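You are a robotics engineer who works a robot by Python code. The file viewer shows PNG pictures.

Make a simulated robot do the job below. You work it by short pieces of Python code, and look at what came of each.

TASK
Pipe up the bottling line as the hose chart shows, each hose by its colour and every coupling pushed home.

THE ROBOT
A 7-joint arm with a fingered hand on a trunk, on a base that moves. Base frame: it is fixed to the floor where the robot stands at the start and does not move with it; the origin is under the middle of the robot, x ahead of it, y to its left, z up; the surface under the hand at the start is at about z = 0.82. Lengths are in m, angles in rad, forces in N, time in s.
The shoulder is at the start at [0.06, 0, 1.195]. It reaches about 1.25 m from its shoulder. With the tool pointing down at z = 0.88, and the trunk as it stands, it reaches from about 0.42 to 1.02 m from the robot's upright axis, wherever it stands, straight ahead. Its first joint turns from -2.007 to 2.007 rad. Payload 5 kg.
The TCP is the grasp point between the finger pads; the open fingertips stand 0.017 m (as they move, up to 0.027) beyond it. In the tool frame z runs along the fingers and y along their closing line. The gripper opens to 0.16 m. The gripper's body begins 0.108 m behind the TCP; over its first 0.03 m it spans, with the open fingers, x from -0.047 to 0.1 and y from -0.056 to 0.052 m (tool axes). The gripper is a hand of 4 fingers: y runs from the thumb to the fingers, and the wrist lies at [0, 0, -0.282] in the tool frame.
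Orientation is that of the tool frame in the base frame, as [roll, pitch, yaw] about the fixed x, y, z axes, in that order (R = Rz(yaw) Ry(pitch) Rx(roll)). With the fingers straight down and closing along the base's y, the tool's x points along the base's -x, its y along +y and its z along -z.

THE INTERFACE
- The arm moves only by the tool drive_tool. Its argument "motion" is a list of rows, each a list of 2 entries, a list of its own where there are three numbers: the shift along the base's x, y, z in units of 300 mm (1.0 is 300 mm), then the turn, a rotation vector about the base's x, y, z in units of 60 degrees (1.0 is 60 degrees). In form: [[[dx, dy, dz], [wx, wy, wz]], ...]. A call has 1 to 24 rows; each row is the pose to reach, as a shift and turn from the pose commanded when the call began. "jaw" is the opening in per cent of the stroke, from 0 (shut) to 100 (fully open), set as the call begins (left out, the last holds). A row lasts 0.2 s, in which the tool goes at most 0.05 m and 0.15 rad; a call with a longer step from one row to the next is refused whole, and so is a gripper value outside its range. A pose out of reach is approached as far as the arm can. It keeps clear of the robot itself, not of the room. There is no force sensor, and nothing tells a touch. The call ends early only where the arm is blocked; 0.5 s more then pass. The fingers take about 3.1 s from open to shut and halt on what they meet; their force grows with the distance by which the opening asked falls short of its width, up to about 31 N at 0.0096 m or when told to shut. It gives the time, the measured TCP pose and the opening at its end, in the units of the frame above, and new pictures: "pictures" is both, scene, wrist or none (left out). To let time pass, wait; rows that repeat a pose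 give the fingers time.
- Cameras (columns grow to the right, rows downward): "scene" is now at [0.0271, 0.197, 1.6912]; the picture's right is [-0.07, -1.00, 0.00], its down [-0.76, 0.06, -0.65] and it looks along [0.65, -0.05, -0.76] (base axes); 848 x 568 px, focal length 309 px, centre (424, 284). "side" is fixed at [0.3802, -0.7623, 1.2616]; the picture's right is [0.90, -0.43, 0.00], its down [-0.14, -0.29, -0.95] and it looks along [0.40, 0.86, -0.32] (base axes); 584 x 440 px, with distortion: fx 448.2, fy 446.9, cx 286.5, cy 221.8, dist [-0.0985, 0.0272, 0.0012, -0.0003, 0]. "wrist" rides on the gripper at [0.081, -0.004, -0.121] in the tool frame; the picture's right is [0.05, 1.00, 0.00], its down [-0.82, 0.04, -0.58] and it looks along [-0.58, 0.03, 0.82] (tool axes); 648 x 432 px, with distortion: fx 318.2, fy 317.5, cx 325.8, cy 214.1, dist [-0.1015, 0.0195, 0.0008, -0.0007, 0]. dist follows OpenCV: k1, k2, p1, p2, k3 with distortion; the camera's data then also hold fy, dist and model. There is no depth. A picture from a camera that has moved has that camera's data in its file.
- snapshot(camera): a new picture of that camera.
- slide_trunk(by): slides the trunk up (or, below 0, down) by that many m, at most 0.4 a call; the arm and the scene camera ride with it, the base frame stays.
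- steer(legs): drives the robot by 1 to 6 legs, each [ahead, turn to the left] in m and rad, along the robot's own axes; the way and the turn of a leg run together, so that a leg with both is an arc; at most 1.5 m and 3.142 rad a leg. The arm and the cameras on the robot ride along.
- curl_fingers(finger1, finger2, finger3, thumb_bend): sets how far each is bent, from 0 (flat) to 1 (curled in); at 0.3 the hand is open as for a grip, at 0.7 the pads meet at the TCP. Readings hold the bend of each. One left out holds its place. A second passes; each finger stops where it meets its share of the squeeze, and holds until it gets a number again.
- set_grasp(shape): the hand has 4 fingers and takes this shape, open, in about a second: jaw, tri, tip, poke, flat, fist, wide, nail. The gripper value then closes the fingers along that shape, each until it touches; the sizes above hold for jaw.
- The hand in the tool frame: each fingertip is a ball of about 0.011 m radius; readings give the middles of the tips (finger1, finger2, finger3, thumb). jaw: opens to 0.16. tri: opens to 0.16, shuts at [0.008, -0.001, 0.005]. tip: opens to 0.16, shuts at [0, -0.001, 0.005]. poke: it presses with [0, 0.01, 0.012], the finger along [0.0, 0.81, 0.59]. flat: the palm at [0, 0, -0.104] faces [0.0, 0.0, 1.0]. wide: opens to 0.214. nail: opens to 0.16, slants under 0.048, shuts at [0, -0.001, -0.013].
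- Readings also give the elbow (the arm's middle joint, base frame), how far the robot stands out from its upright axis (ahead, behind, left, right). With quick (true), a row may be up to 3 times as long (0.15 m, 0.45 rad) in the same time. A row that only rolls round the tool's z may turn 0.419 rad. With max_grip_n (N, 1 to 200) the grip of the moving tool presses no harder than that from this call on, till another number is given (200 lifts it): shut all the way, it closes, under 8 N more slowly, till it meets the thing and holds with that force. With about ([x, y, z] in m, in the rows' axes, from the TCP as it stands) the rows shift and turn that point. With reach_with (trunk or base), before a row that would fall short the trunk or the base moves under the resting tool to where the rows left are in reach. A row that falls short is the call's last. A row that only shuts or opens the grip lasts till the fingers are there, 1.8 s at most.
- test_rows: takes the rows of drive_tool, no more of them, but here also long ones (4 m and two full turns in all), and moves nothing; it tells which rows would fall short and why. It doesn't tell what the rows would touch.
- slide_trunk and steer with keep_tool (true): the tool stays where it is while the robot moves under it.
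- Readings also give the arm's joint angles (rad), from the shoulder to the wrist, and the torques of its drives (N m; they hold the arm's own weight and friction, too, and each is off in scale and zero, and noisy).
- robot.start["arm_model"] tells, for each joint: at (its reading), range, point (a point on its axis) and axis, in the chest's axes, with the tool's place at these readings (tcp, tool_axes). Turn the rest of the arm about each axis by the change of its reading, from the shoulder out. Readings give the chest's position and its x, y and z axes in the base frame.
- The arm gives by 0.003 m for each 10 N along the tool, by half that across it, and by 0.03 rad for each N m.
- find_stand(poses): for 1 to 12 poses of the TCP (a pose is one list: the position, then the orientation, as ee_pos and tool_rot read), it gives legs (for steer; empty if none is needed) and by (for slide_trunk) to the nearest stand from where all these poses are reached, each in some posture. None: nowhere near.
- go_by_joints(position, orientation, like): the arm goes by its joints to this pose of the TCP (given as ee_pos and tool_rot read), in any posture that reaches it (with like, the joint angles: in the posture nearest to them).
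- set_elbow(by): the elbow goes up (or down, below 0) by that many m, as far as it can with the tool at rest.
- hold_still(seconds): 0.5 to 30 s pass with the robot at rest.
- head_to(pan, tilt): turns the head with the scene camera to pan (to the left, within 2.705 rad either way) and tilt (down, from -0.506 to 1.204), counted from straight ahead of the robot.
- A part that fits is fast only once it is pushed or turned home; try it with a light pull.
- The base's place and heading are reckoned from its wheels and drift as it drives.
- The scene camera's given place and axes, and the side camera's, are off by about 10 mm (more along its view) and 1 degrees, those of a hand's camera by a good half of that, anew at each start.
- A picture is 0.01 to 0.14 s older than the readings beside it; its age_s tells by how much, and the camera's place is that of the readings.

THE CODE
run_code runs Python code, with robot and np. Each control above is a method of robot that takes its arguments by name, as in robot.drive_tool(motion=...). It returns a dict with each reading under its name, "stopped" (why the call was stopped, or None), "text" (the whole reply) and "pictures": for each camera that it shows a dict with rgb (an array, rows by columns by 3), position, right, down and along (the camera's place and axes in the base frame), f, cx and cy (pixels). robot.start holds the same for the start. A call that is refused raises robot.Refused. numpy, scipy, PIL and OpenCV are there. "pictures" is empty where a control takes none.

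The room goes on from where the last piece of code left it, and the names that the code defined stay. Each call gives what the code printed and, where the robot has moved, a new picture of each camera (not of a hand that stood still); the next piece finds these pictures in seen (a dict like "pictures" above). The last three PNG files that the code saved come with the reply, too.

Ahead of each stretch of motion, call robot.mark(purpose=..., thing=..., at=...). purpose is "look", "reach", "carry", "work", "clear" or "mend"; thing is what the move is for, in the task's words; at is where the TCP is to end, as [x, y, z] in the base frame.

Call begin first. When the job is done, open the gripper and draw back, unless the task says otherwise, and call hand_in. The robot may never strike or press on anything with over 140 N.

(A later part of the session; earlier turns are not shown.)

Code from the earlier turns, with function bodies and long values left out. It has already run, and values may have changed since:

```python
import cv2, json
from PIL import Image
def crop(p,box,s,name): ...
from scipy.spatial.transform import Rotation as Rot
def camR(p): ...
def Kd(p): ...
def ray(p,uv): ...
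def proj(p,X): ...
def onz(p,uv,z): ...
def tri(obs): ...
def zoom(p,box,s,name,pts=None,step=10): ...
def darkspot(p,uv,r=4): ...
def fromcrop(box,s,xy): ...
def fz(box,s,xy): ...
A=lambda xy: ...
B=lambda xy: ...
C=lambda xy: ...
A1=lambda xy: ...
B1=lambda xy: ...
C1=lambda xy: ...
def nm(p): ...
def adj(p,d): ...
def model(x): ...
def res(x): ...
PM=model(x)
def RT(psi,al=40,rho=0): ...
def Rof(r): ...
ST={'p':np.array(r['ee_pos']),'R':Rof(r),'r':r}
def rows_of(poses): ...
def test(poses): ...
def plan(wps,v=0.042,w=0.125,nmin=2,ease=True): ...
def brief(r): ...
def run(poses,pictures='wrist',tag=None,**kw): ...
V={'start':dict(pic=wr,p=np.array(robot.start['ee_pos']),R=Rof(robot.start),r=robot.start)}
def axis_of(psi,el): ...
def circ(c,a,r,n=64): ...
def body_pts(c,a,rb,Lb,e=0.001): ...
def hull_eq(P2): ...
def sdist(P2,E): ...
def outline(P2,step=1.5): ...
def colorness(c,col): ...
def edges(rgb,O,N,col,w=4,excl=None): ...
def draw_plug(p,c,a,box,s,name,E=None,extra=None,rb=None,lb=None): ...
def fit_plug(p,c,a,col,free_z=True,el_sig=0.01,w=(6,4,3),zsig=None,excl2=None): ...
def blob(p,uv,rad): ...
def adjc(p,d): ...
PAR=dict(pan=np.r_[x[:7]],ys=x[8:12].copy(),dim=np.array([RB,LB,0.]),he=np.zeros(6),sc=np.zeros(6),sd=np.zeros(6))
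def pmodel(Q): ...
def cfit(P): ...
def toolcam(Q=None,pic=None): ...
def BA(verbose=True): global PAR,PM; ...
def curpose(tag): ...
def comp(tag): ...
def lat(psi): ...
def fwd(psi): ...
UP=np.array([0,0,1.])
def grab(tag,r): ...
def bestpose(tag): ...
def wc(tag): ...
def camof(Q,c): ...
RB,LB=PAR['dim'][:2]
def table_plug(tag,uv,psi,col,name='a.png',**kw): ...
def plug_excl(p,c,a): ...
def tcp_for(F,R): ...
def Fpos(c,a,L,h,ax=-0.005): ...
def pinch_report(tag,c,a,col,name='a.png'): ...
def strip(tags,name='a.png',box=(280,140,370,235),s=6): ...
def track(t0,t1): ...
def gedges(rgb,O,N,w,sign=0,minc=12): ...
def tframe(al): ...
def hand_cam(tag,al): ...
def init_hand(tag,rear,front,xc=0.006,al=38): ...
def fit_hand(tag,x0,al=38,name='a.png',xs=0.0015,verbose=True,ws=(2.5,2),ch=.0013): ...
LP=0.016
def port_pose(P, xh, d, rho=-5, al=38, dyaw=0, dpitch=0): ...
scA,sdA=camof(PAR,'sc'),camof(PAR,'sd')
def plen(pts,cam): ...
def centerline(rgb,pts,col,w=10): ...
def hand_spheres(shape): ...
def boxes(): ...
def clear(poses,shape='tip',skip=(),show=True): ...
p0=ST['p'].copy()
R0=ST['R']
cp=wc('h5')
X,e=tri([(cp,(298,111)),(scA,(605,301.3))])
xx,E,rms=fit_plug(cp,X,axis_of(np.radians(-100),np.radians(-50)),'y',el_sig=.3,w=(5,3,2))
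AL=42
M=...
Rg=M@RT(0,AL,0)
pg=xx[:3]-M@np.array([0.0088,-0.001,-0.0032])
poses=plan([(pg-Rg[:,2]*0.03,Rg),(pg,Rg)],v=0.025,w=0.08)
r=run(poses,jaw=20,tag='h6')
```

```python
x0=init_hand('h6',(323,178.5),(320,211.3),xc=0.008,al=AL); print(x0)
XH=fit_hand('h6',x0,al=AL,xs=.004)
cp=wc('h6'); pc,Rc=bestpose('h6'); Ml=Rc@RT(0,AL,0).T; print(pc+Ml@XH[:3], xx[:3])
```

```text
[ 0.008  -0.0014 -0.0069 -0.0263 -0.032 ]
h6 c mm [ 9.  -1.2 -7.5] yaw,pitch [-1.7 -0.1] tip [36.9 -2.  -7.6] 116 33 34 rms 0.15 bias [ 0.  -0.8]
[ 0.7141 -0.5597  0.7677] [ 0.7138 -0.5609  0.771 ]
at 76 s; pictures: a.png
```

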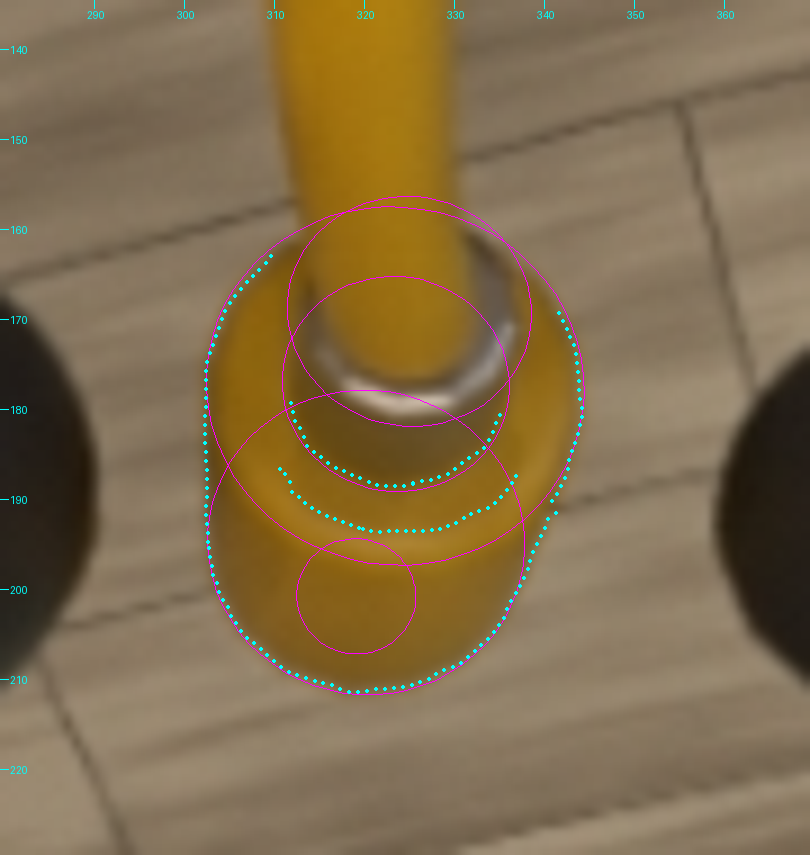

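```python
pg=ST['p']+Ml@np.array([0.0005,-0.0003,-0.0039])
r=run([(pg,Rg)],tag='h7')
x0=XH+[0,0,.0039,0,0]; XH=fit_hand('h7',x0,al=AL,xs=.003,name=None,ws=(3,2))
if abs(XH[2]+0.0040)<0.0016:
    r=run([(pg,Rg)],jaw=0,tag='h8')
    r=robot.curl_fingers(finger1=0,finger3=0); brief(r); grab('h9',r)
    XH=fit_hand('h9',XH,al=AL,xs=.002,ws=(3,2))
```

```text
t 76.5 stopped None pos [0.716, -0.5542, 0.776] err mm [-0.8  0.5  0.3] rot err deg [-0.35  0.29 -0.21] grip 0.0313
  q [0.473, 1.244, -0.429, 1.112, 0.49, 0.843, -0.571] tau [-4.64, -48.49, -6.32, -10.92, 0.07, -0.52, -0.33] 
  tips [[0.0299, 0.1176, -0.0091], [0.0009, 0.0263, 0.0062], [-0.0305, 0.1226, -0.0125], [0.0003, -0.0278, 0.0042]] chest [0.0003, -0.0, 1.1959] elbow [0.4816, -0.2345, 1.318]
h7 c mm [ 8.4 -1.5 -2.8] yaw,pitch [-1.8 -0.2] tip [36.3 -2.3 -2.9] 114 33 33 rms 0.19 bias [ 0.1 -0.9]
t 78.0 stopped None pos [0.7159, -0.5544, 0.7761] err mm [-0.9  0.3  0.4] rot err deg [-0.4   0.19 -0.2 ] grip 0.0151
  q [0.473, 1.244, -0.429, 1.112, 0.49, 0.843, -0.571] tau [-3.47, -49.39, -6.3, -11.02, 0.04, -0.3, -0.28] 
  tips [[0.0299, 0.1101, -0.0032], [0.0004, 0.0155, 0.006], [-0.0294, 0.1127, -0.0054], [0.0003, -0.0181, 0.003]] chest [0.0003, -0.0001, 1.1959] elbow [0.4816, -0.2345, 1.318]
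t 79.0 stopped None pos [0.7159, -0.5544, 0.7761] err mm [-0.9  0.3  0.4] rot err deg [-0.4   0.19 -0.2 ] grip 0.1236
  q [0.473, 1.244, -0.429, 1.114, 0.49, 0.843, -0.571] tau [-4.37, -48.79, -6.91, -11.36, 0.11, -0.46, -0.32] 
  tips [[0.0292, 0.1168, -0.0087], [0.0004, 0.0155, 0.006], [-0.0295, 0.1261, -0.0157], [0.0003, -0.0181, 0.003]] chest [0.0003, -0.0001, 1.1959] elbow [0.4816, -0.2345, 1.318]
h9 c mm [ 8.8  0.2 -2.7] yaw,pitch [-2.   0.1] tip [36.7 -0.8 -2.7] 51 29 26 rms 0.13 bias [-0.1 -0.7]
at 79 s; pictures: scene, wrist, side, a.png
```

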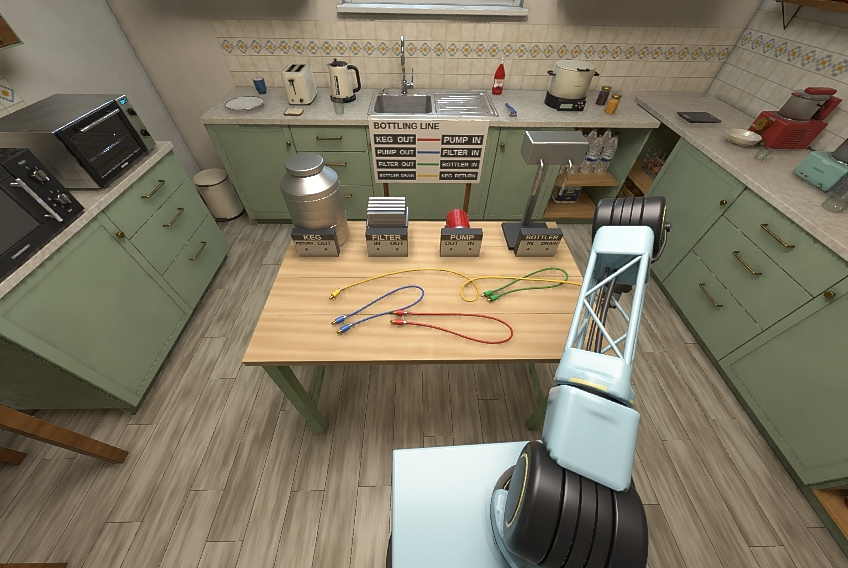

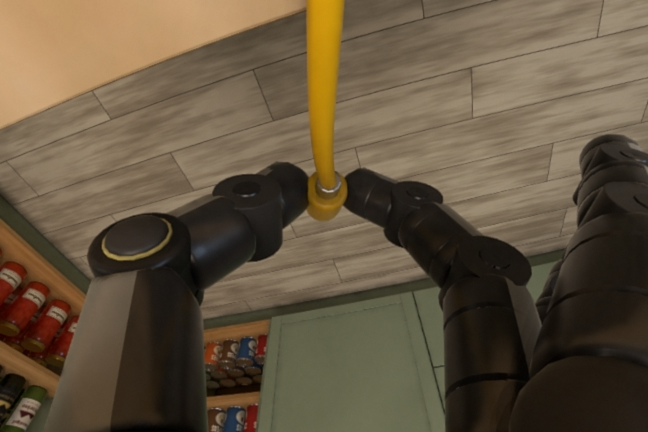

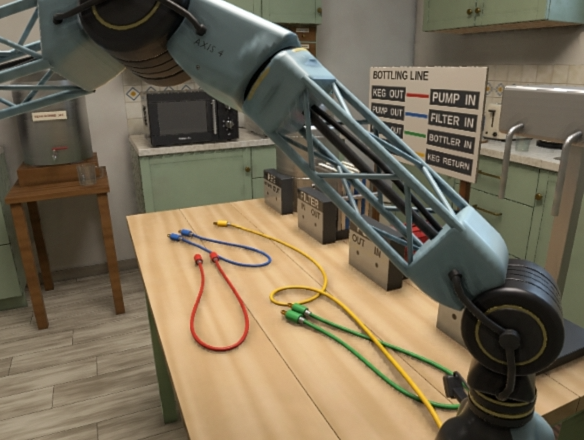

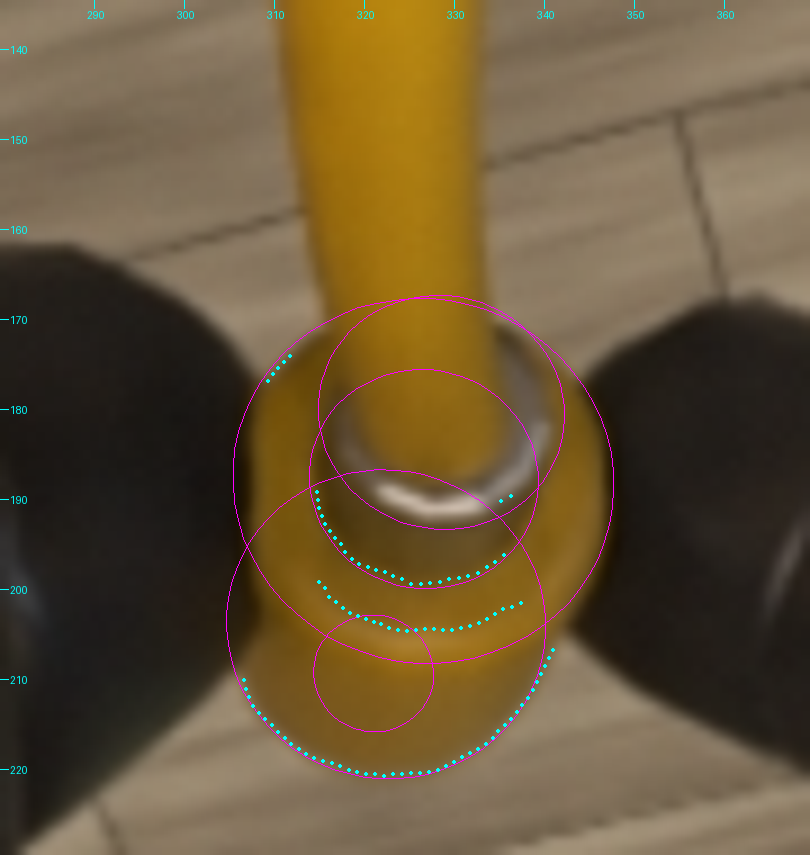

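```python
ps,Rs=port_pose(PM['BD'],XH,LP+0.030,al=AL)
poses=plan([((0.715,-0.57,0.85),RT(-98,20,0)),((0.76,-0.50,0.925),RT(-55,42,0)),(ps+np.array([-0.045,-0.015,0.025]),RT(-8,44,-4)),(ps,Rs)],v=0.03,w=0.11); print(len(poses))
clear(poses); test(poses[:24])
robot.mark(purpose="carry",thing="yellow hose to BOTTLER DRAIN",at=list(map(float,ps)))
r=run(poses,tag='y1s2')
XH=fit_hand('y1s2',XH,al=AL,name='b.png',ws=(4,2.5,2))
cp=wc('y1s2'); zoom(V['y1s2']['pic'],(220,100,480,290),5,'a.png',pts=proj(cp,np.array([PM[k] for k in PM if k[0]=='B'])))
```

```text
22
clear: {'table': (16, 21, (0.03, 0.126, -0.016))}
every row is in reach
fingertips at the last pose, as now bent (base frame): [[0.827, -0.25, 0.843], [0.858, -0.35, 0.862], [0.866, -0.238, 0.888], [0.855, -0.384, 0.867]]
t 83.9 stopped None pos [0.852, -0.3665, 0.8678] err mm [-1.8 -1.   0.4] rot err deg [-0.    0.07 -0.22] grip 0.1238
  q [0.661, 0.955, 0.195, 1.676, -0.862, -0.215, -1.288] tau [-4.33, -41.87, 4.55, -10.08, 0.31, -1.66, -0.16] 
  tips [[0.0292, 0.1168, -0.0087], [0.0004, 0.0155, 0.006], [-0.0295, 0.1261, -0.0157], [0.0003, -0.0181, 0.003]] chest [0.0003, -0.0, 1.1957] elbow [0.4049, -0.2595, 1.4502]
y1s2 c mm [ 9.1  0.2 -2.6] yaw,pitch [-2.5  1.1] tip [37. -1. -2.] 56 29 29 rms 0.22 bias [-0.1  0.1]
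at 84 s; pictures: scene, wrist, side, b.png, a.png
```

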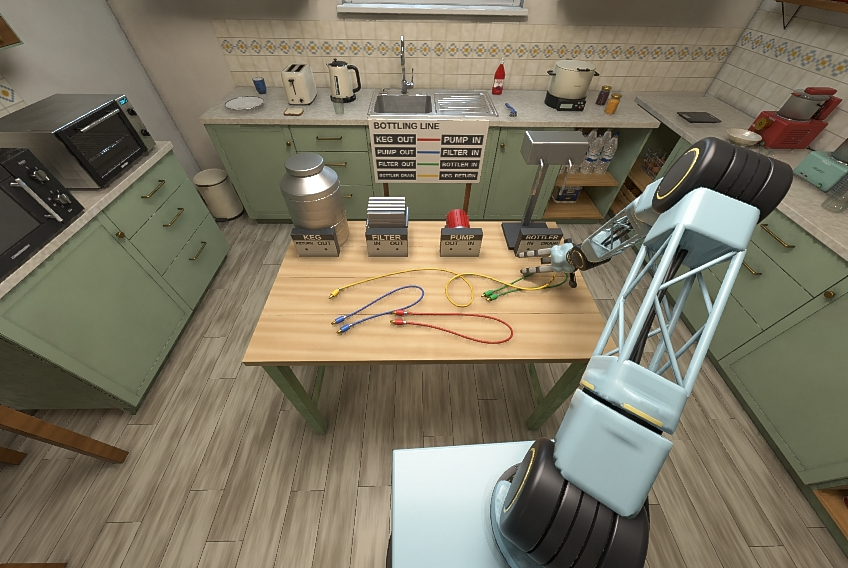

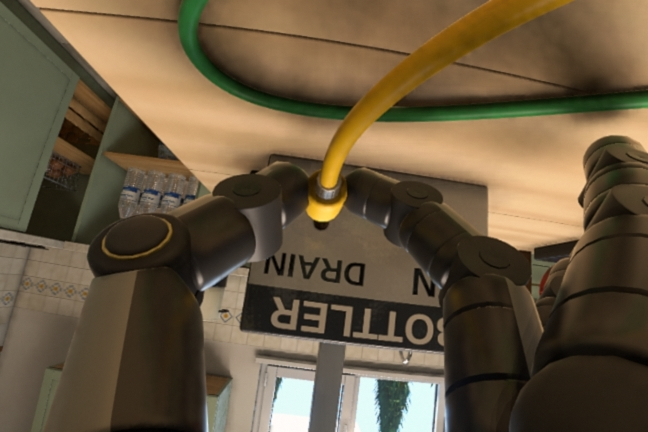

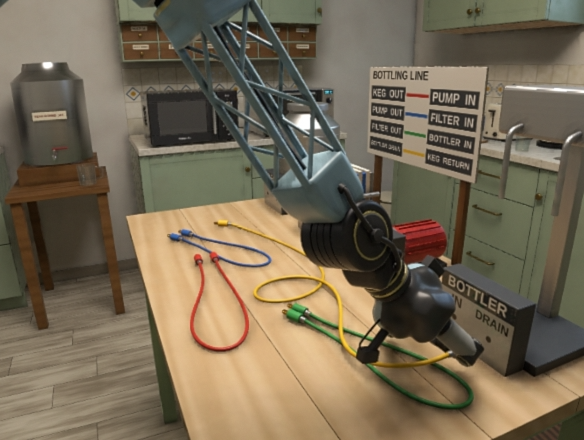

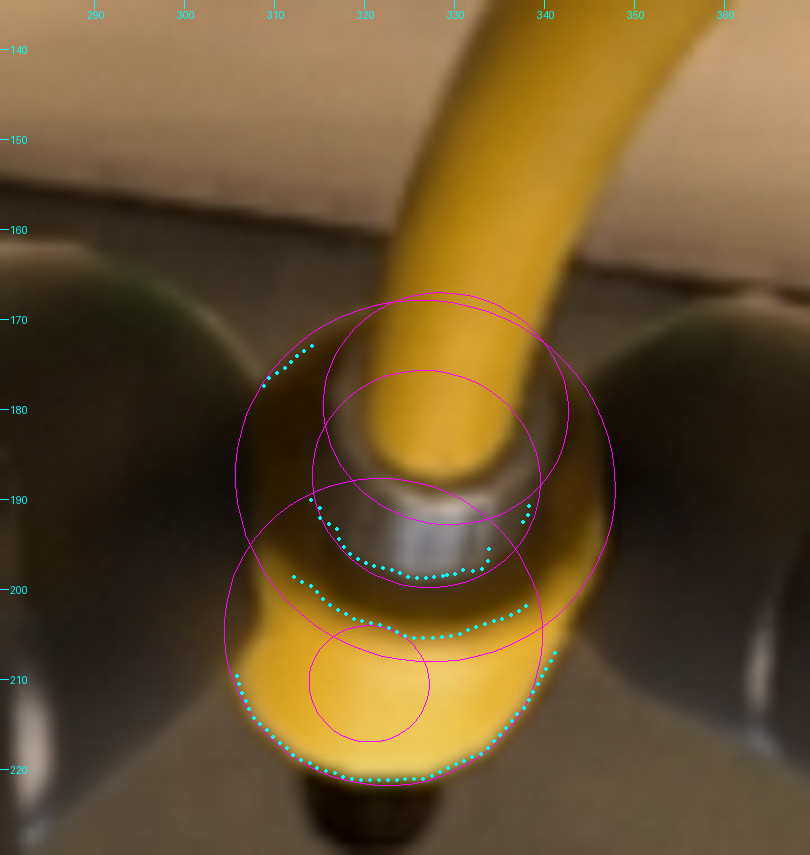

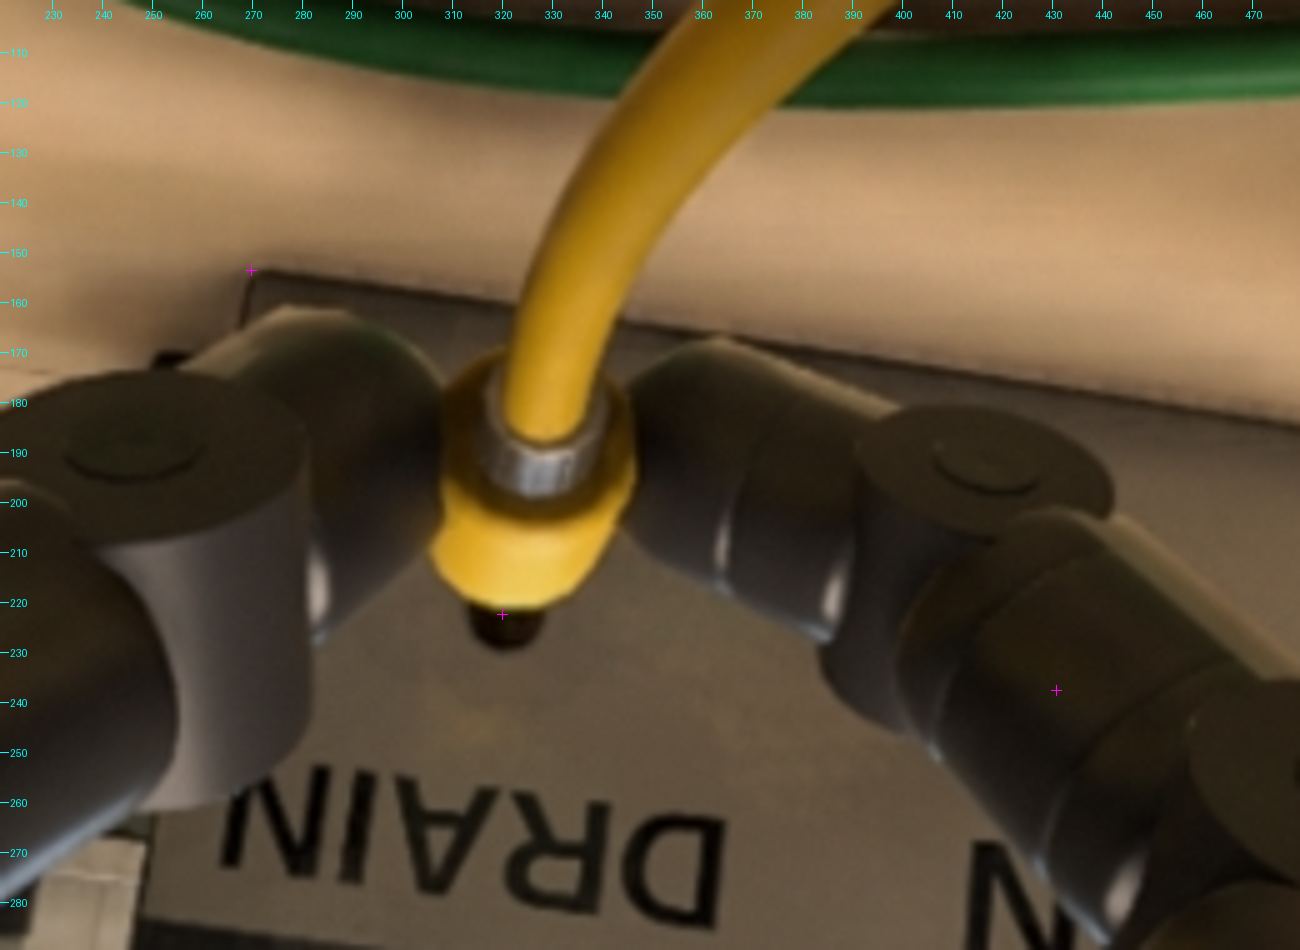

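```python
def ortho(tag,port,ext=(-.05,.05,-.012,.07),res=.00025):
    th=PAR['pan'][1]; l=np.array([-np.sin(th),np.cos(th),0]); u=np.arange(ext[0],ext[1],res); v=np.arange(ext[2],ext[3],res)
    U,W=np.meshgrid(u,v); X=PM[port]+U.reshape(-1,1)*l+W.reshape(-1,1)*UP
    q=proj(wc(tag),X).reshape(len(v),len(u),2).astype(np.float32)
    return cv2.remap(V[tag]['pic']['rgb'],q[...,0],q[...,1],cv2.INTER_CUBIC),u,v
def text_shift(t0,t1,port,box=(-.016,.022,.018,.062)):
    # how far the lettering appears shifted (left, up) in t1 against t0
    a,u,v=ortho(t0,port); b,_,_=ortho(t1,port); i0,i1=np.searchsorted(u,box[:2]); j0,j1=np.searchsorted(v,box[2:]); m=24
    g=lambda im:(lambda z:z-cv2.GaussianBlur(z,(0,0),12))(np.log(im.astype(np.float32).mean(2)+5))
    R_=cv2.matchTemplate(g(b)[j0-m:j1+m,i0-m:i1+m],g(a)[j0:j1,i0:i1],cv2.TM_CCOEFF_NORMED); _,mx,_,loc=cv2.minMaxLoc(R_)
    return np.array([loc[0]-m,loc[1]-m])*.00025,mx
def tip_err(tag,xh,port,al,off=(0,0)):
    pc,Rc=bestpose(tag); Ml=Rc@RT(0,al,0).T; th=PAR['pan'][1]; F=Rot.from_euler('z',th).as_matrix()
    a=Ml@axis_of(*xh[3:]); c=pc+Ml@xh[:3]; face=(c+a*LB/2-PM[port])@F; tip=(c+a*(LB/2+LP-.003)-PM[port])@F; a=a@F
    tip[1:]-=off; face[1:]-=off
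    print('face gap %.1f mm; tip left %.1f up %.1f; yaw %.1f pitch %.1f'%(-face[0]*1e3,tip[1]*1e3,tip[2]*1e3,np.degrees(np.arctan2(a[1],a[0])),np.degrees(np.arcsin(a[2]))))
    return face,tip
off=np.array([0.0005,-0.0001])
tip_err('y1s2',XH,'BD',AL,off)
th=PAR['pan'][1]; Lp=np.array([-np.sin(th),np.cos(th),0])
def at(port,d,xh,al,rho=-5,off=(0,0),**k): return port_pose(PM[port]+off[0]*Lp+off[1]*UP,xh,d,rho,al,**k)
robot.mark(purpose="work",thing="yellow coupling into BOTTLER DRAIN",at=list(map(float,at('BD',0,XH,AL)[0])))
r=run([at('BD',d,XH,AL,off=off) for d in (.036,.026,.020,.018)],tag='y1i1')
XH=fit_hand('y1i1',XH,al=AL,name='b.png'); sh,mx=text_shift('y1s2','y1i1','BD'); print(sh,mx); tip_err('y1i1',XH,'BD',AL,off+sh)
Image.fromarray(np.hstack([ortho('y1s2','BD')[0][::-1,::-1],ortho('y1i1','BD')[0][::-1,::-1]])).save('a.png')
```

```text
face gap 47.6 mm; tip left -2.1 up 0.5; yaw -0.6 pitch 1.0
t 85.1 stopped None pos [0.881, -0.3676, 0.8661] err mm [-0.6 -1.2 -1.2] rot err deg [ 0.05  0.01 -0.04] grip 0.1238
  q [0.707, 1.0, 0.298, 1.587, -0.944, -0.103, -1.257] tau [-4.75, -44.03, 5.24, -9.64, 0.02, -1.52, -0.29] 
  tips [[0.0292, 0.1168, -0.0087], [0.0004, 0.0155, 0.006], [-0.0295, 0.1261, -0.0157], [0.0003, -0.0181, 0.003]] chest [0.0004, -0.0002, 1.1957] elbow [0.4045, -0.2762, 1.4301]
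y1i1 c mm [ 9.5  0.3 -2.6] yaw,pitch [-3.   1.2] tip [37.3 -1.1 -2.1] 57 27 29 rms 0.29 bias [-0.3  0.1]
[-0.001  -0.0008] 0.9764040112495422
face gap 18.3 mm; tip left -0.3 up -0.2; yaw -0.5 pitch 0.1
at 85 s; pictures: scene, wrist, side, b.png, a.png
```

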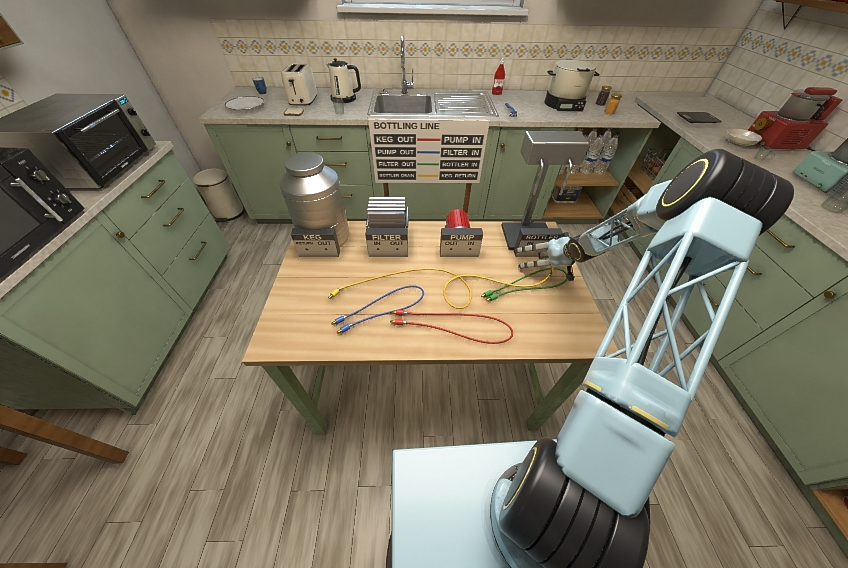

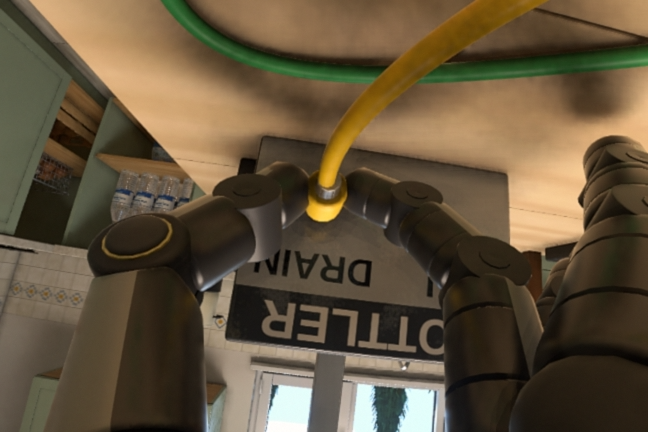

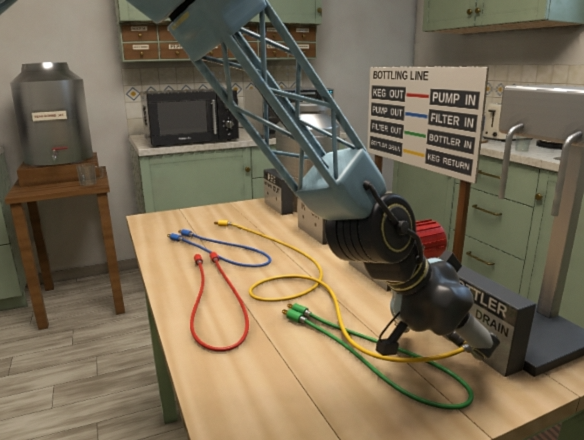

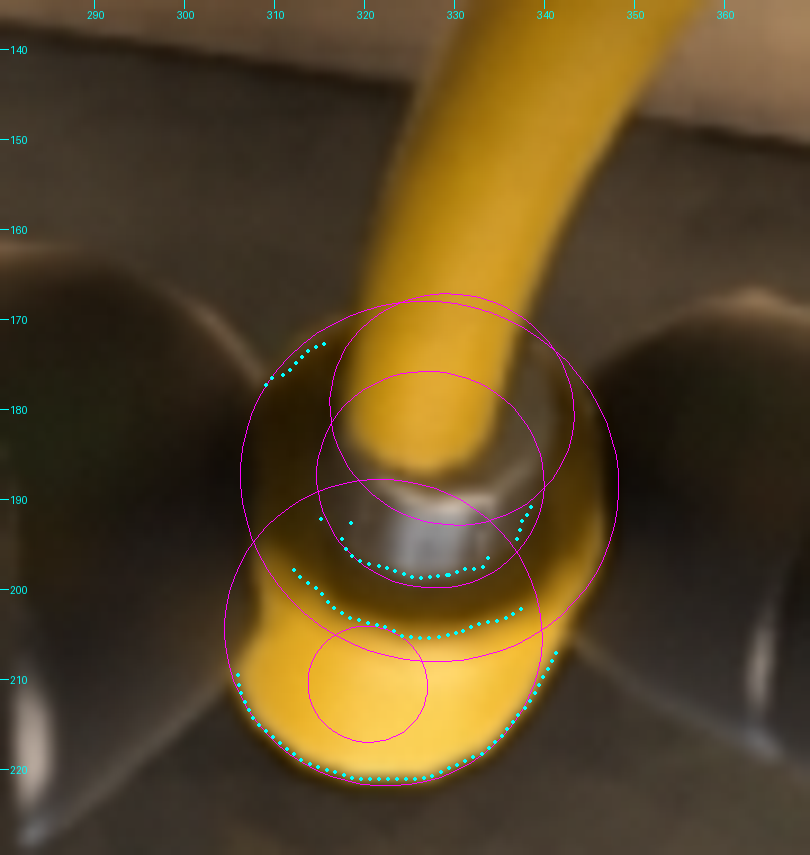

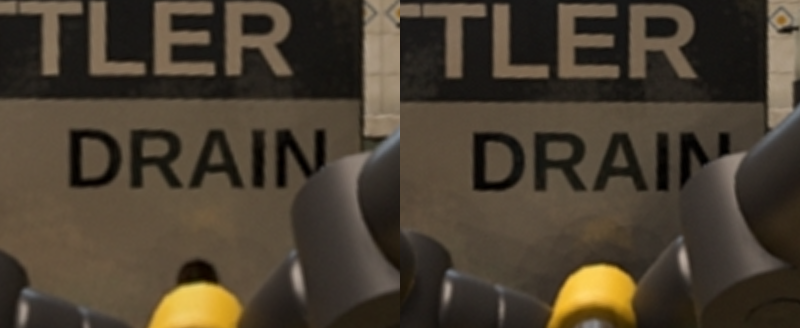

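```python
Nn=axis_of(th,0); p0=ST['p'].copy(); R0=ST['R']
r=run([(p0+Nn*d,R0) for d in (.004,.008,.012,.016,.019)],tag='y1i2')
XH2=fit_hand('y1i2',XH,al=AL,name='b.png',xs=.004); sh,mx=text_shift('y1s2','y1i2','BD'); print(sh,mx); tip_err('y1i2',XH2,'BD',AL,off+sh)
zoom(robot.snapshot(camera='side')['pictures']['side'],(430,300,540,390),10,'a.png')
```

```text
t 86.3 stopped None pos [0.8947, -0.3686, 0.868] err mm [-5.8 -1.4  0.7] rot err deg [ 0.03  0.24 -0.1 ] grip 0.1235
  q [0.723, 1.025, 0.344, 1.543, -0.967, -0.056, -1.255] tau [-7.09, -47.26, 10.17, -17.22, 0.12, -3.73, -0.01] 
  tips [[0.0292, 0.1168, -0.0087], [0.0004, 0.0173, 0.0056], [-0.0295, 0.1261, -0.0157], [0.0003, -0.0181, 0.003]] chest [-0.0009, 0.0, 1.1957] elbow [0.4065, -0.2844, 1.4235]
y1i2 c mm [ 8.6  0.6 -2.3] yaw,pitch [-1.6  2.8] tip [36.4 -0.2 -1. ] 60 31 32 rms 0.42 bias [-0.   0.2]
[-0.0003  0.0005] 0.9652190804481506
face gap 5.6 mm; tip left -0.0 up 1.1; yaw 1.1 pitch 1.4
at 86 s; pictures: scene, wrist, side, b.png, a.png
```

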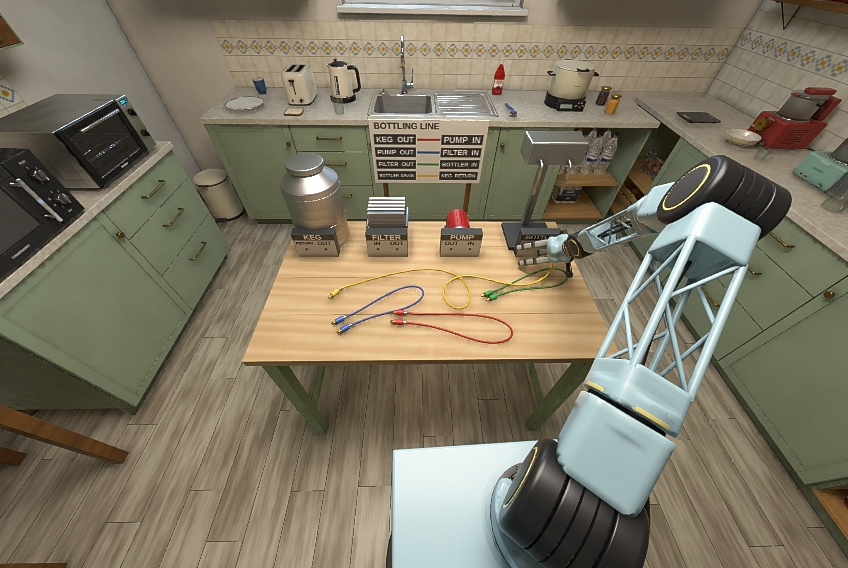

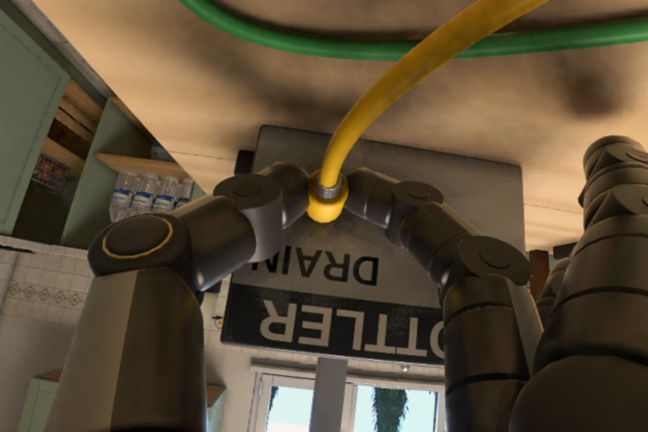

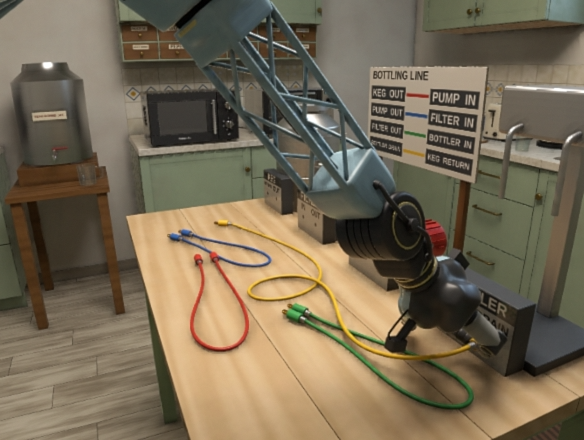

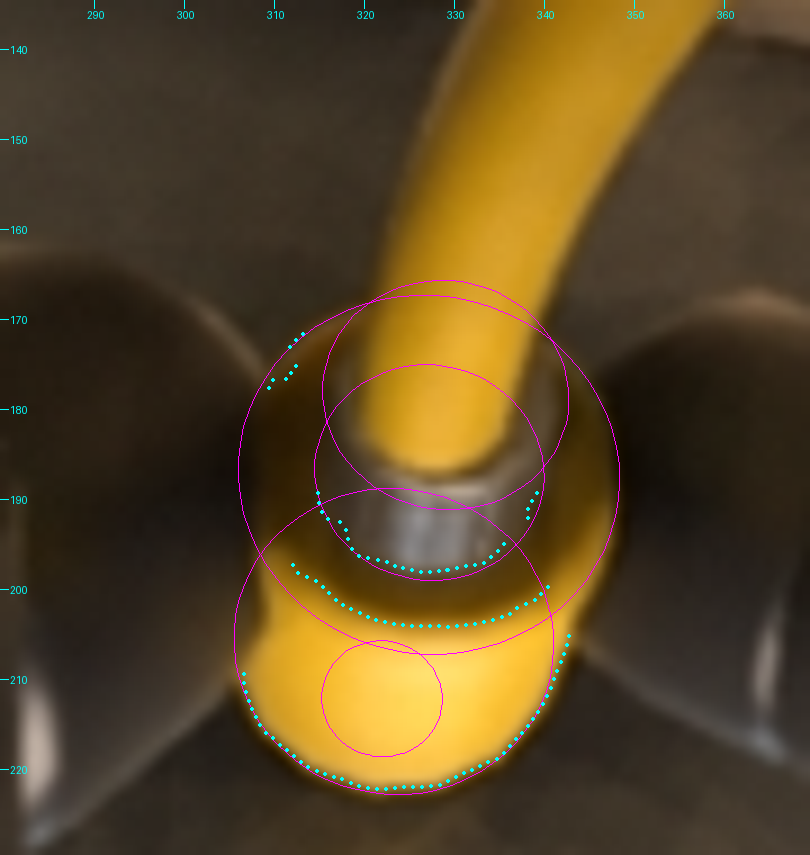

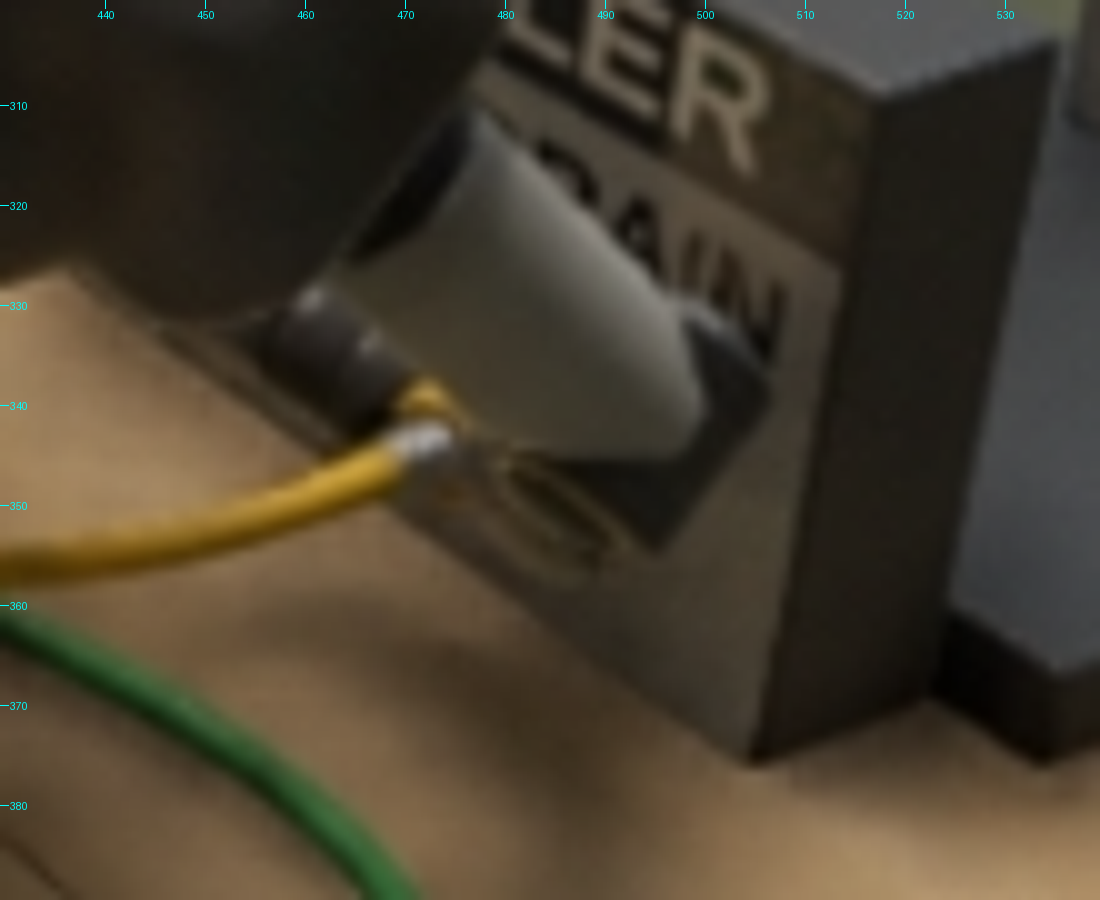

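```python
p0=ST['p'].copy()
r=run([(p0+Nn*d,R0) for d in (.0025,.005)],tag='y1i3')
XH2=fit_hand('y1i3',XH2,al=AL,name='b.png',xs=.004); sh,mx=text_shift('y1s2','y1i3','BD'); print(sh,mx); tip_err('y1i3',XH2,'BD',AL,off+sh)
zoom(robot.snapshot(camera='side')['pictures']['side'],(430,300,540,390),10,'a.png')
```

```text
t 87.0 stopped None pos [0.8997, -0.368, 0.8681] err mm [-5.8 -0.6  0.8] rot err deg [ 0.03  0.24 -0.1 ] grip 0.1235
  q [0.728, 1.031, 0.358, 1.529, -0.972, -0.042, -1.255] tau [-6.95, -45.92, 10.27, -18.69, 0.11, -3.82, -0.14] 
  tips [[0.0292, 0.1168, -0.0087], [0.0004, 0.0173, 0.0056], [-0.0295, 0.1261, -0.0157], [0.0003, -0.0181, 0.003]] chest [-0.0012, 0.0001, 1.1957] elbow [0.4073, -0.2885, 1.4164]
y1i3 c mm [ 6.3  0.4 -1.9] yaw,pitch [-1.5  2.1] tip [34.2 -0.3 -0.9] 60 27 33 rms 0.32 bias [-0.   0.2]
[-0.0003  0.    ] 0.9595781564712524
face gap 2.9 mm; tip left -0.0 up 1.6; yaw 1.1 pitch 0.7
at 87 s; pictures: scene, wrist, side, b.png, a.png
```

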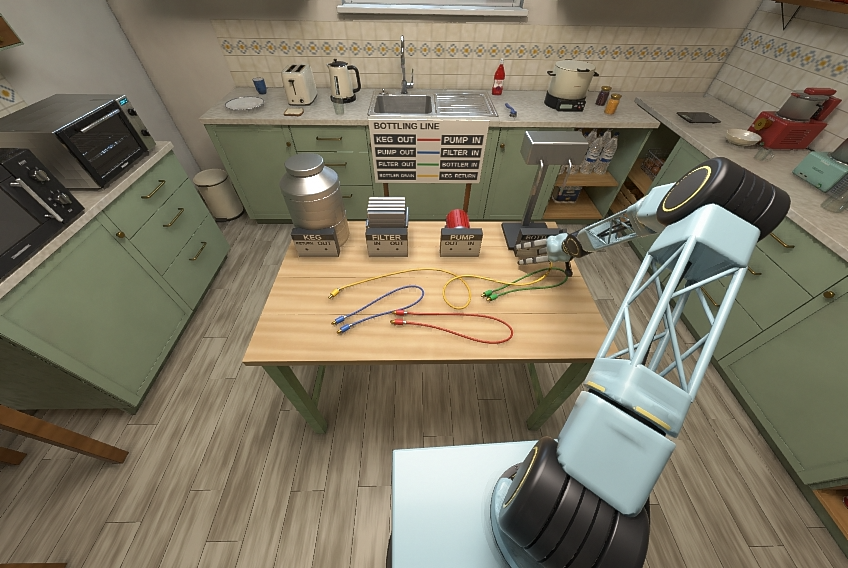

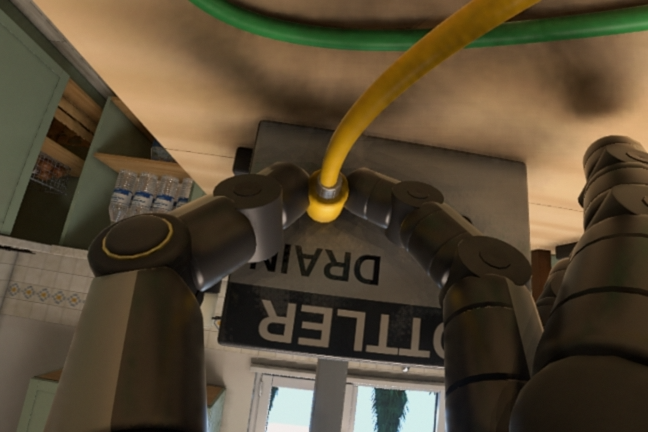

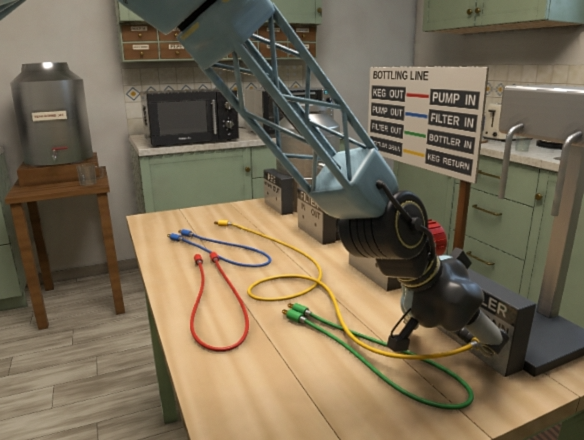

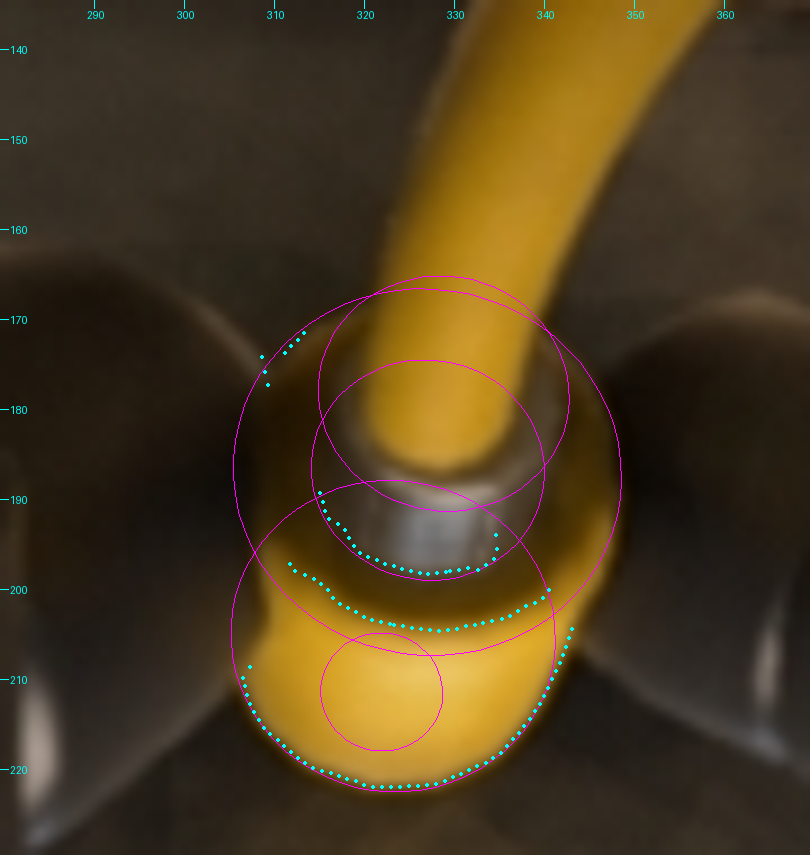

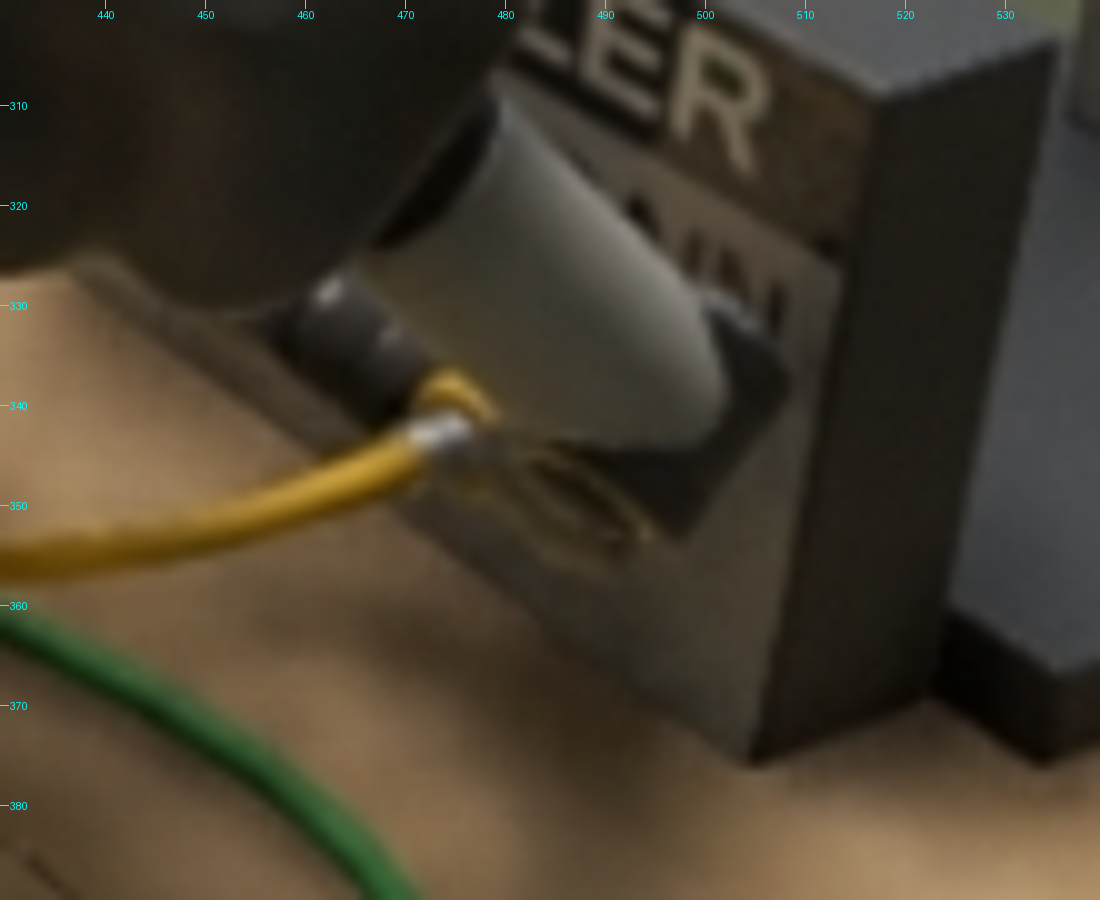

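```python
sdp=robot.snapshot(camera='side')['pictures']['side']
p0=ST['p'].copy()
r=run([(p0+Nn*d,R0) for d in (.002,.004)],tag='y1i4')
XH2=fit_hand('y1i4',XH2,al=AL,name='b.png',xs=.004); sh,mx=text_shift('y1s2','y1i4','BD'); print(sh,mx); tip_err('y1i4',XH2,'BD',AL,off+sh)
sdq=robot.snapshot(camera='side')['pictures']['side']
pts=proj(sdA,np.array([PM['BD']-Nn*d for d in (0,LB,LB+.01)]))
a_=zoom(sdp,(455,325,500,360),14,None,pts=pts); b_=zoom(sdq,(455,325,500,360),14,None,pts=pts); Image.fromarray(np.hstack([np.array(a_),np.array(b_)])).save('a.png')
```

```text
t 87.7 stopped None pos [0.9001, -0.3682, 0.8679] err mm [-9.4 -0.6  0.6] rot err deg [ 0.11  0.3  -0.14] grip 0.1234
  q [0.731, 1.035, 0.367, 1.525, -0.976, -0.031, -1.257] tau [-9.85, -49.4, 13.05, -21.78, 0.03, -5.63, -0.17] 
  tips [[0.0292, 0.1168, -0.0087], [0.0004, 0.0173, 0.0056], [-0.0295, 0.1261, -0.0157], [-0.0005, -0.0161, 0.0039]] chest [-0.0014, -0.0001, 1.196] elbow [0.4037, -0.2881, 1.4175]
y1i4 c mm [ 5.   0.7 -1.4] yaw,pitch [-1.9  2.1] tip [32.8 -0.2 -0.4] 52 27 29 rms 0.17 bias [-0.  0.]
[0.     0.0005] 0.9655432105064392
face gap 4.1 mm; tip left -0.2 up 1.7; yaw 0.6 pitch 0.6
at 88 s; pictures: scene, wrist, side, b.png, a.png
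```

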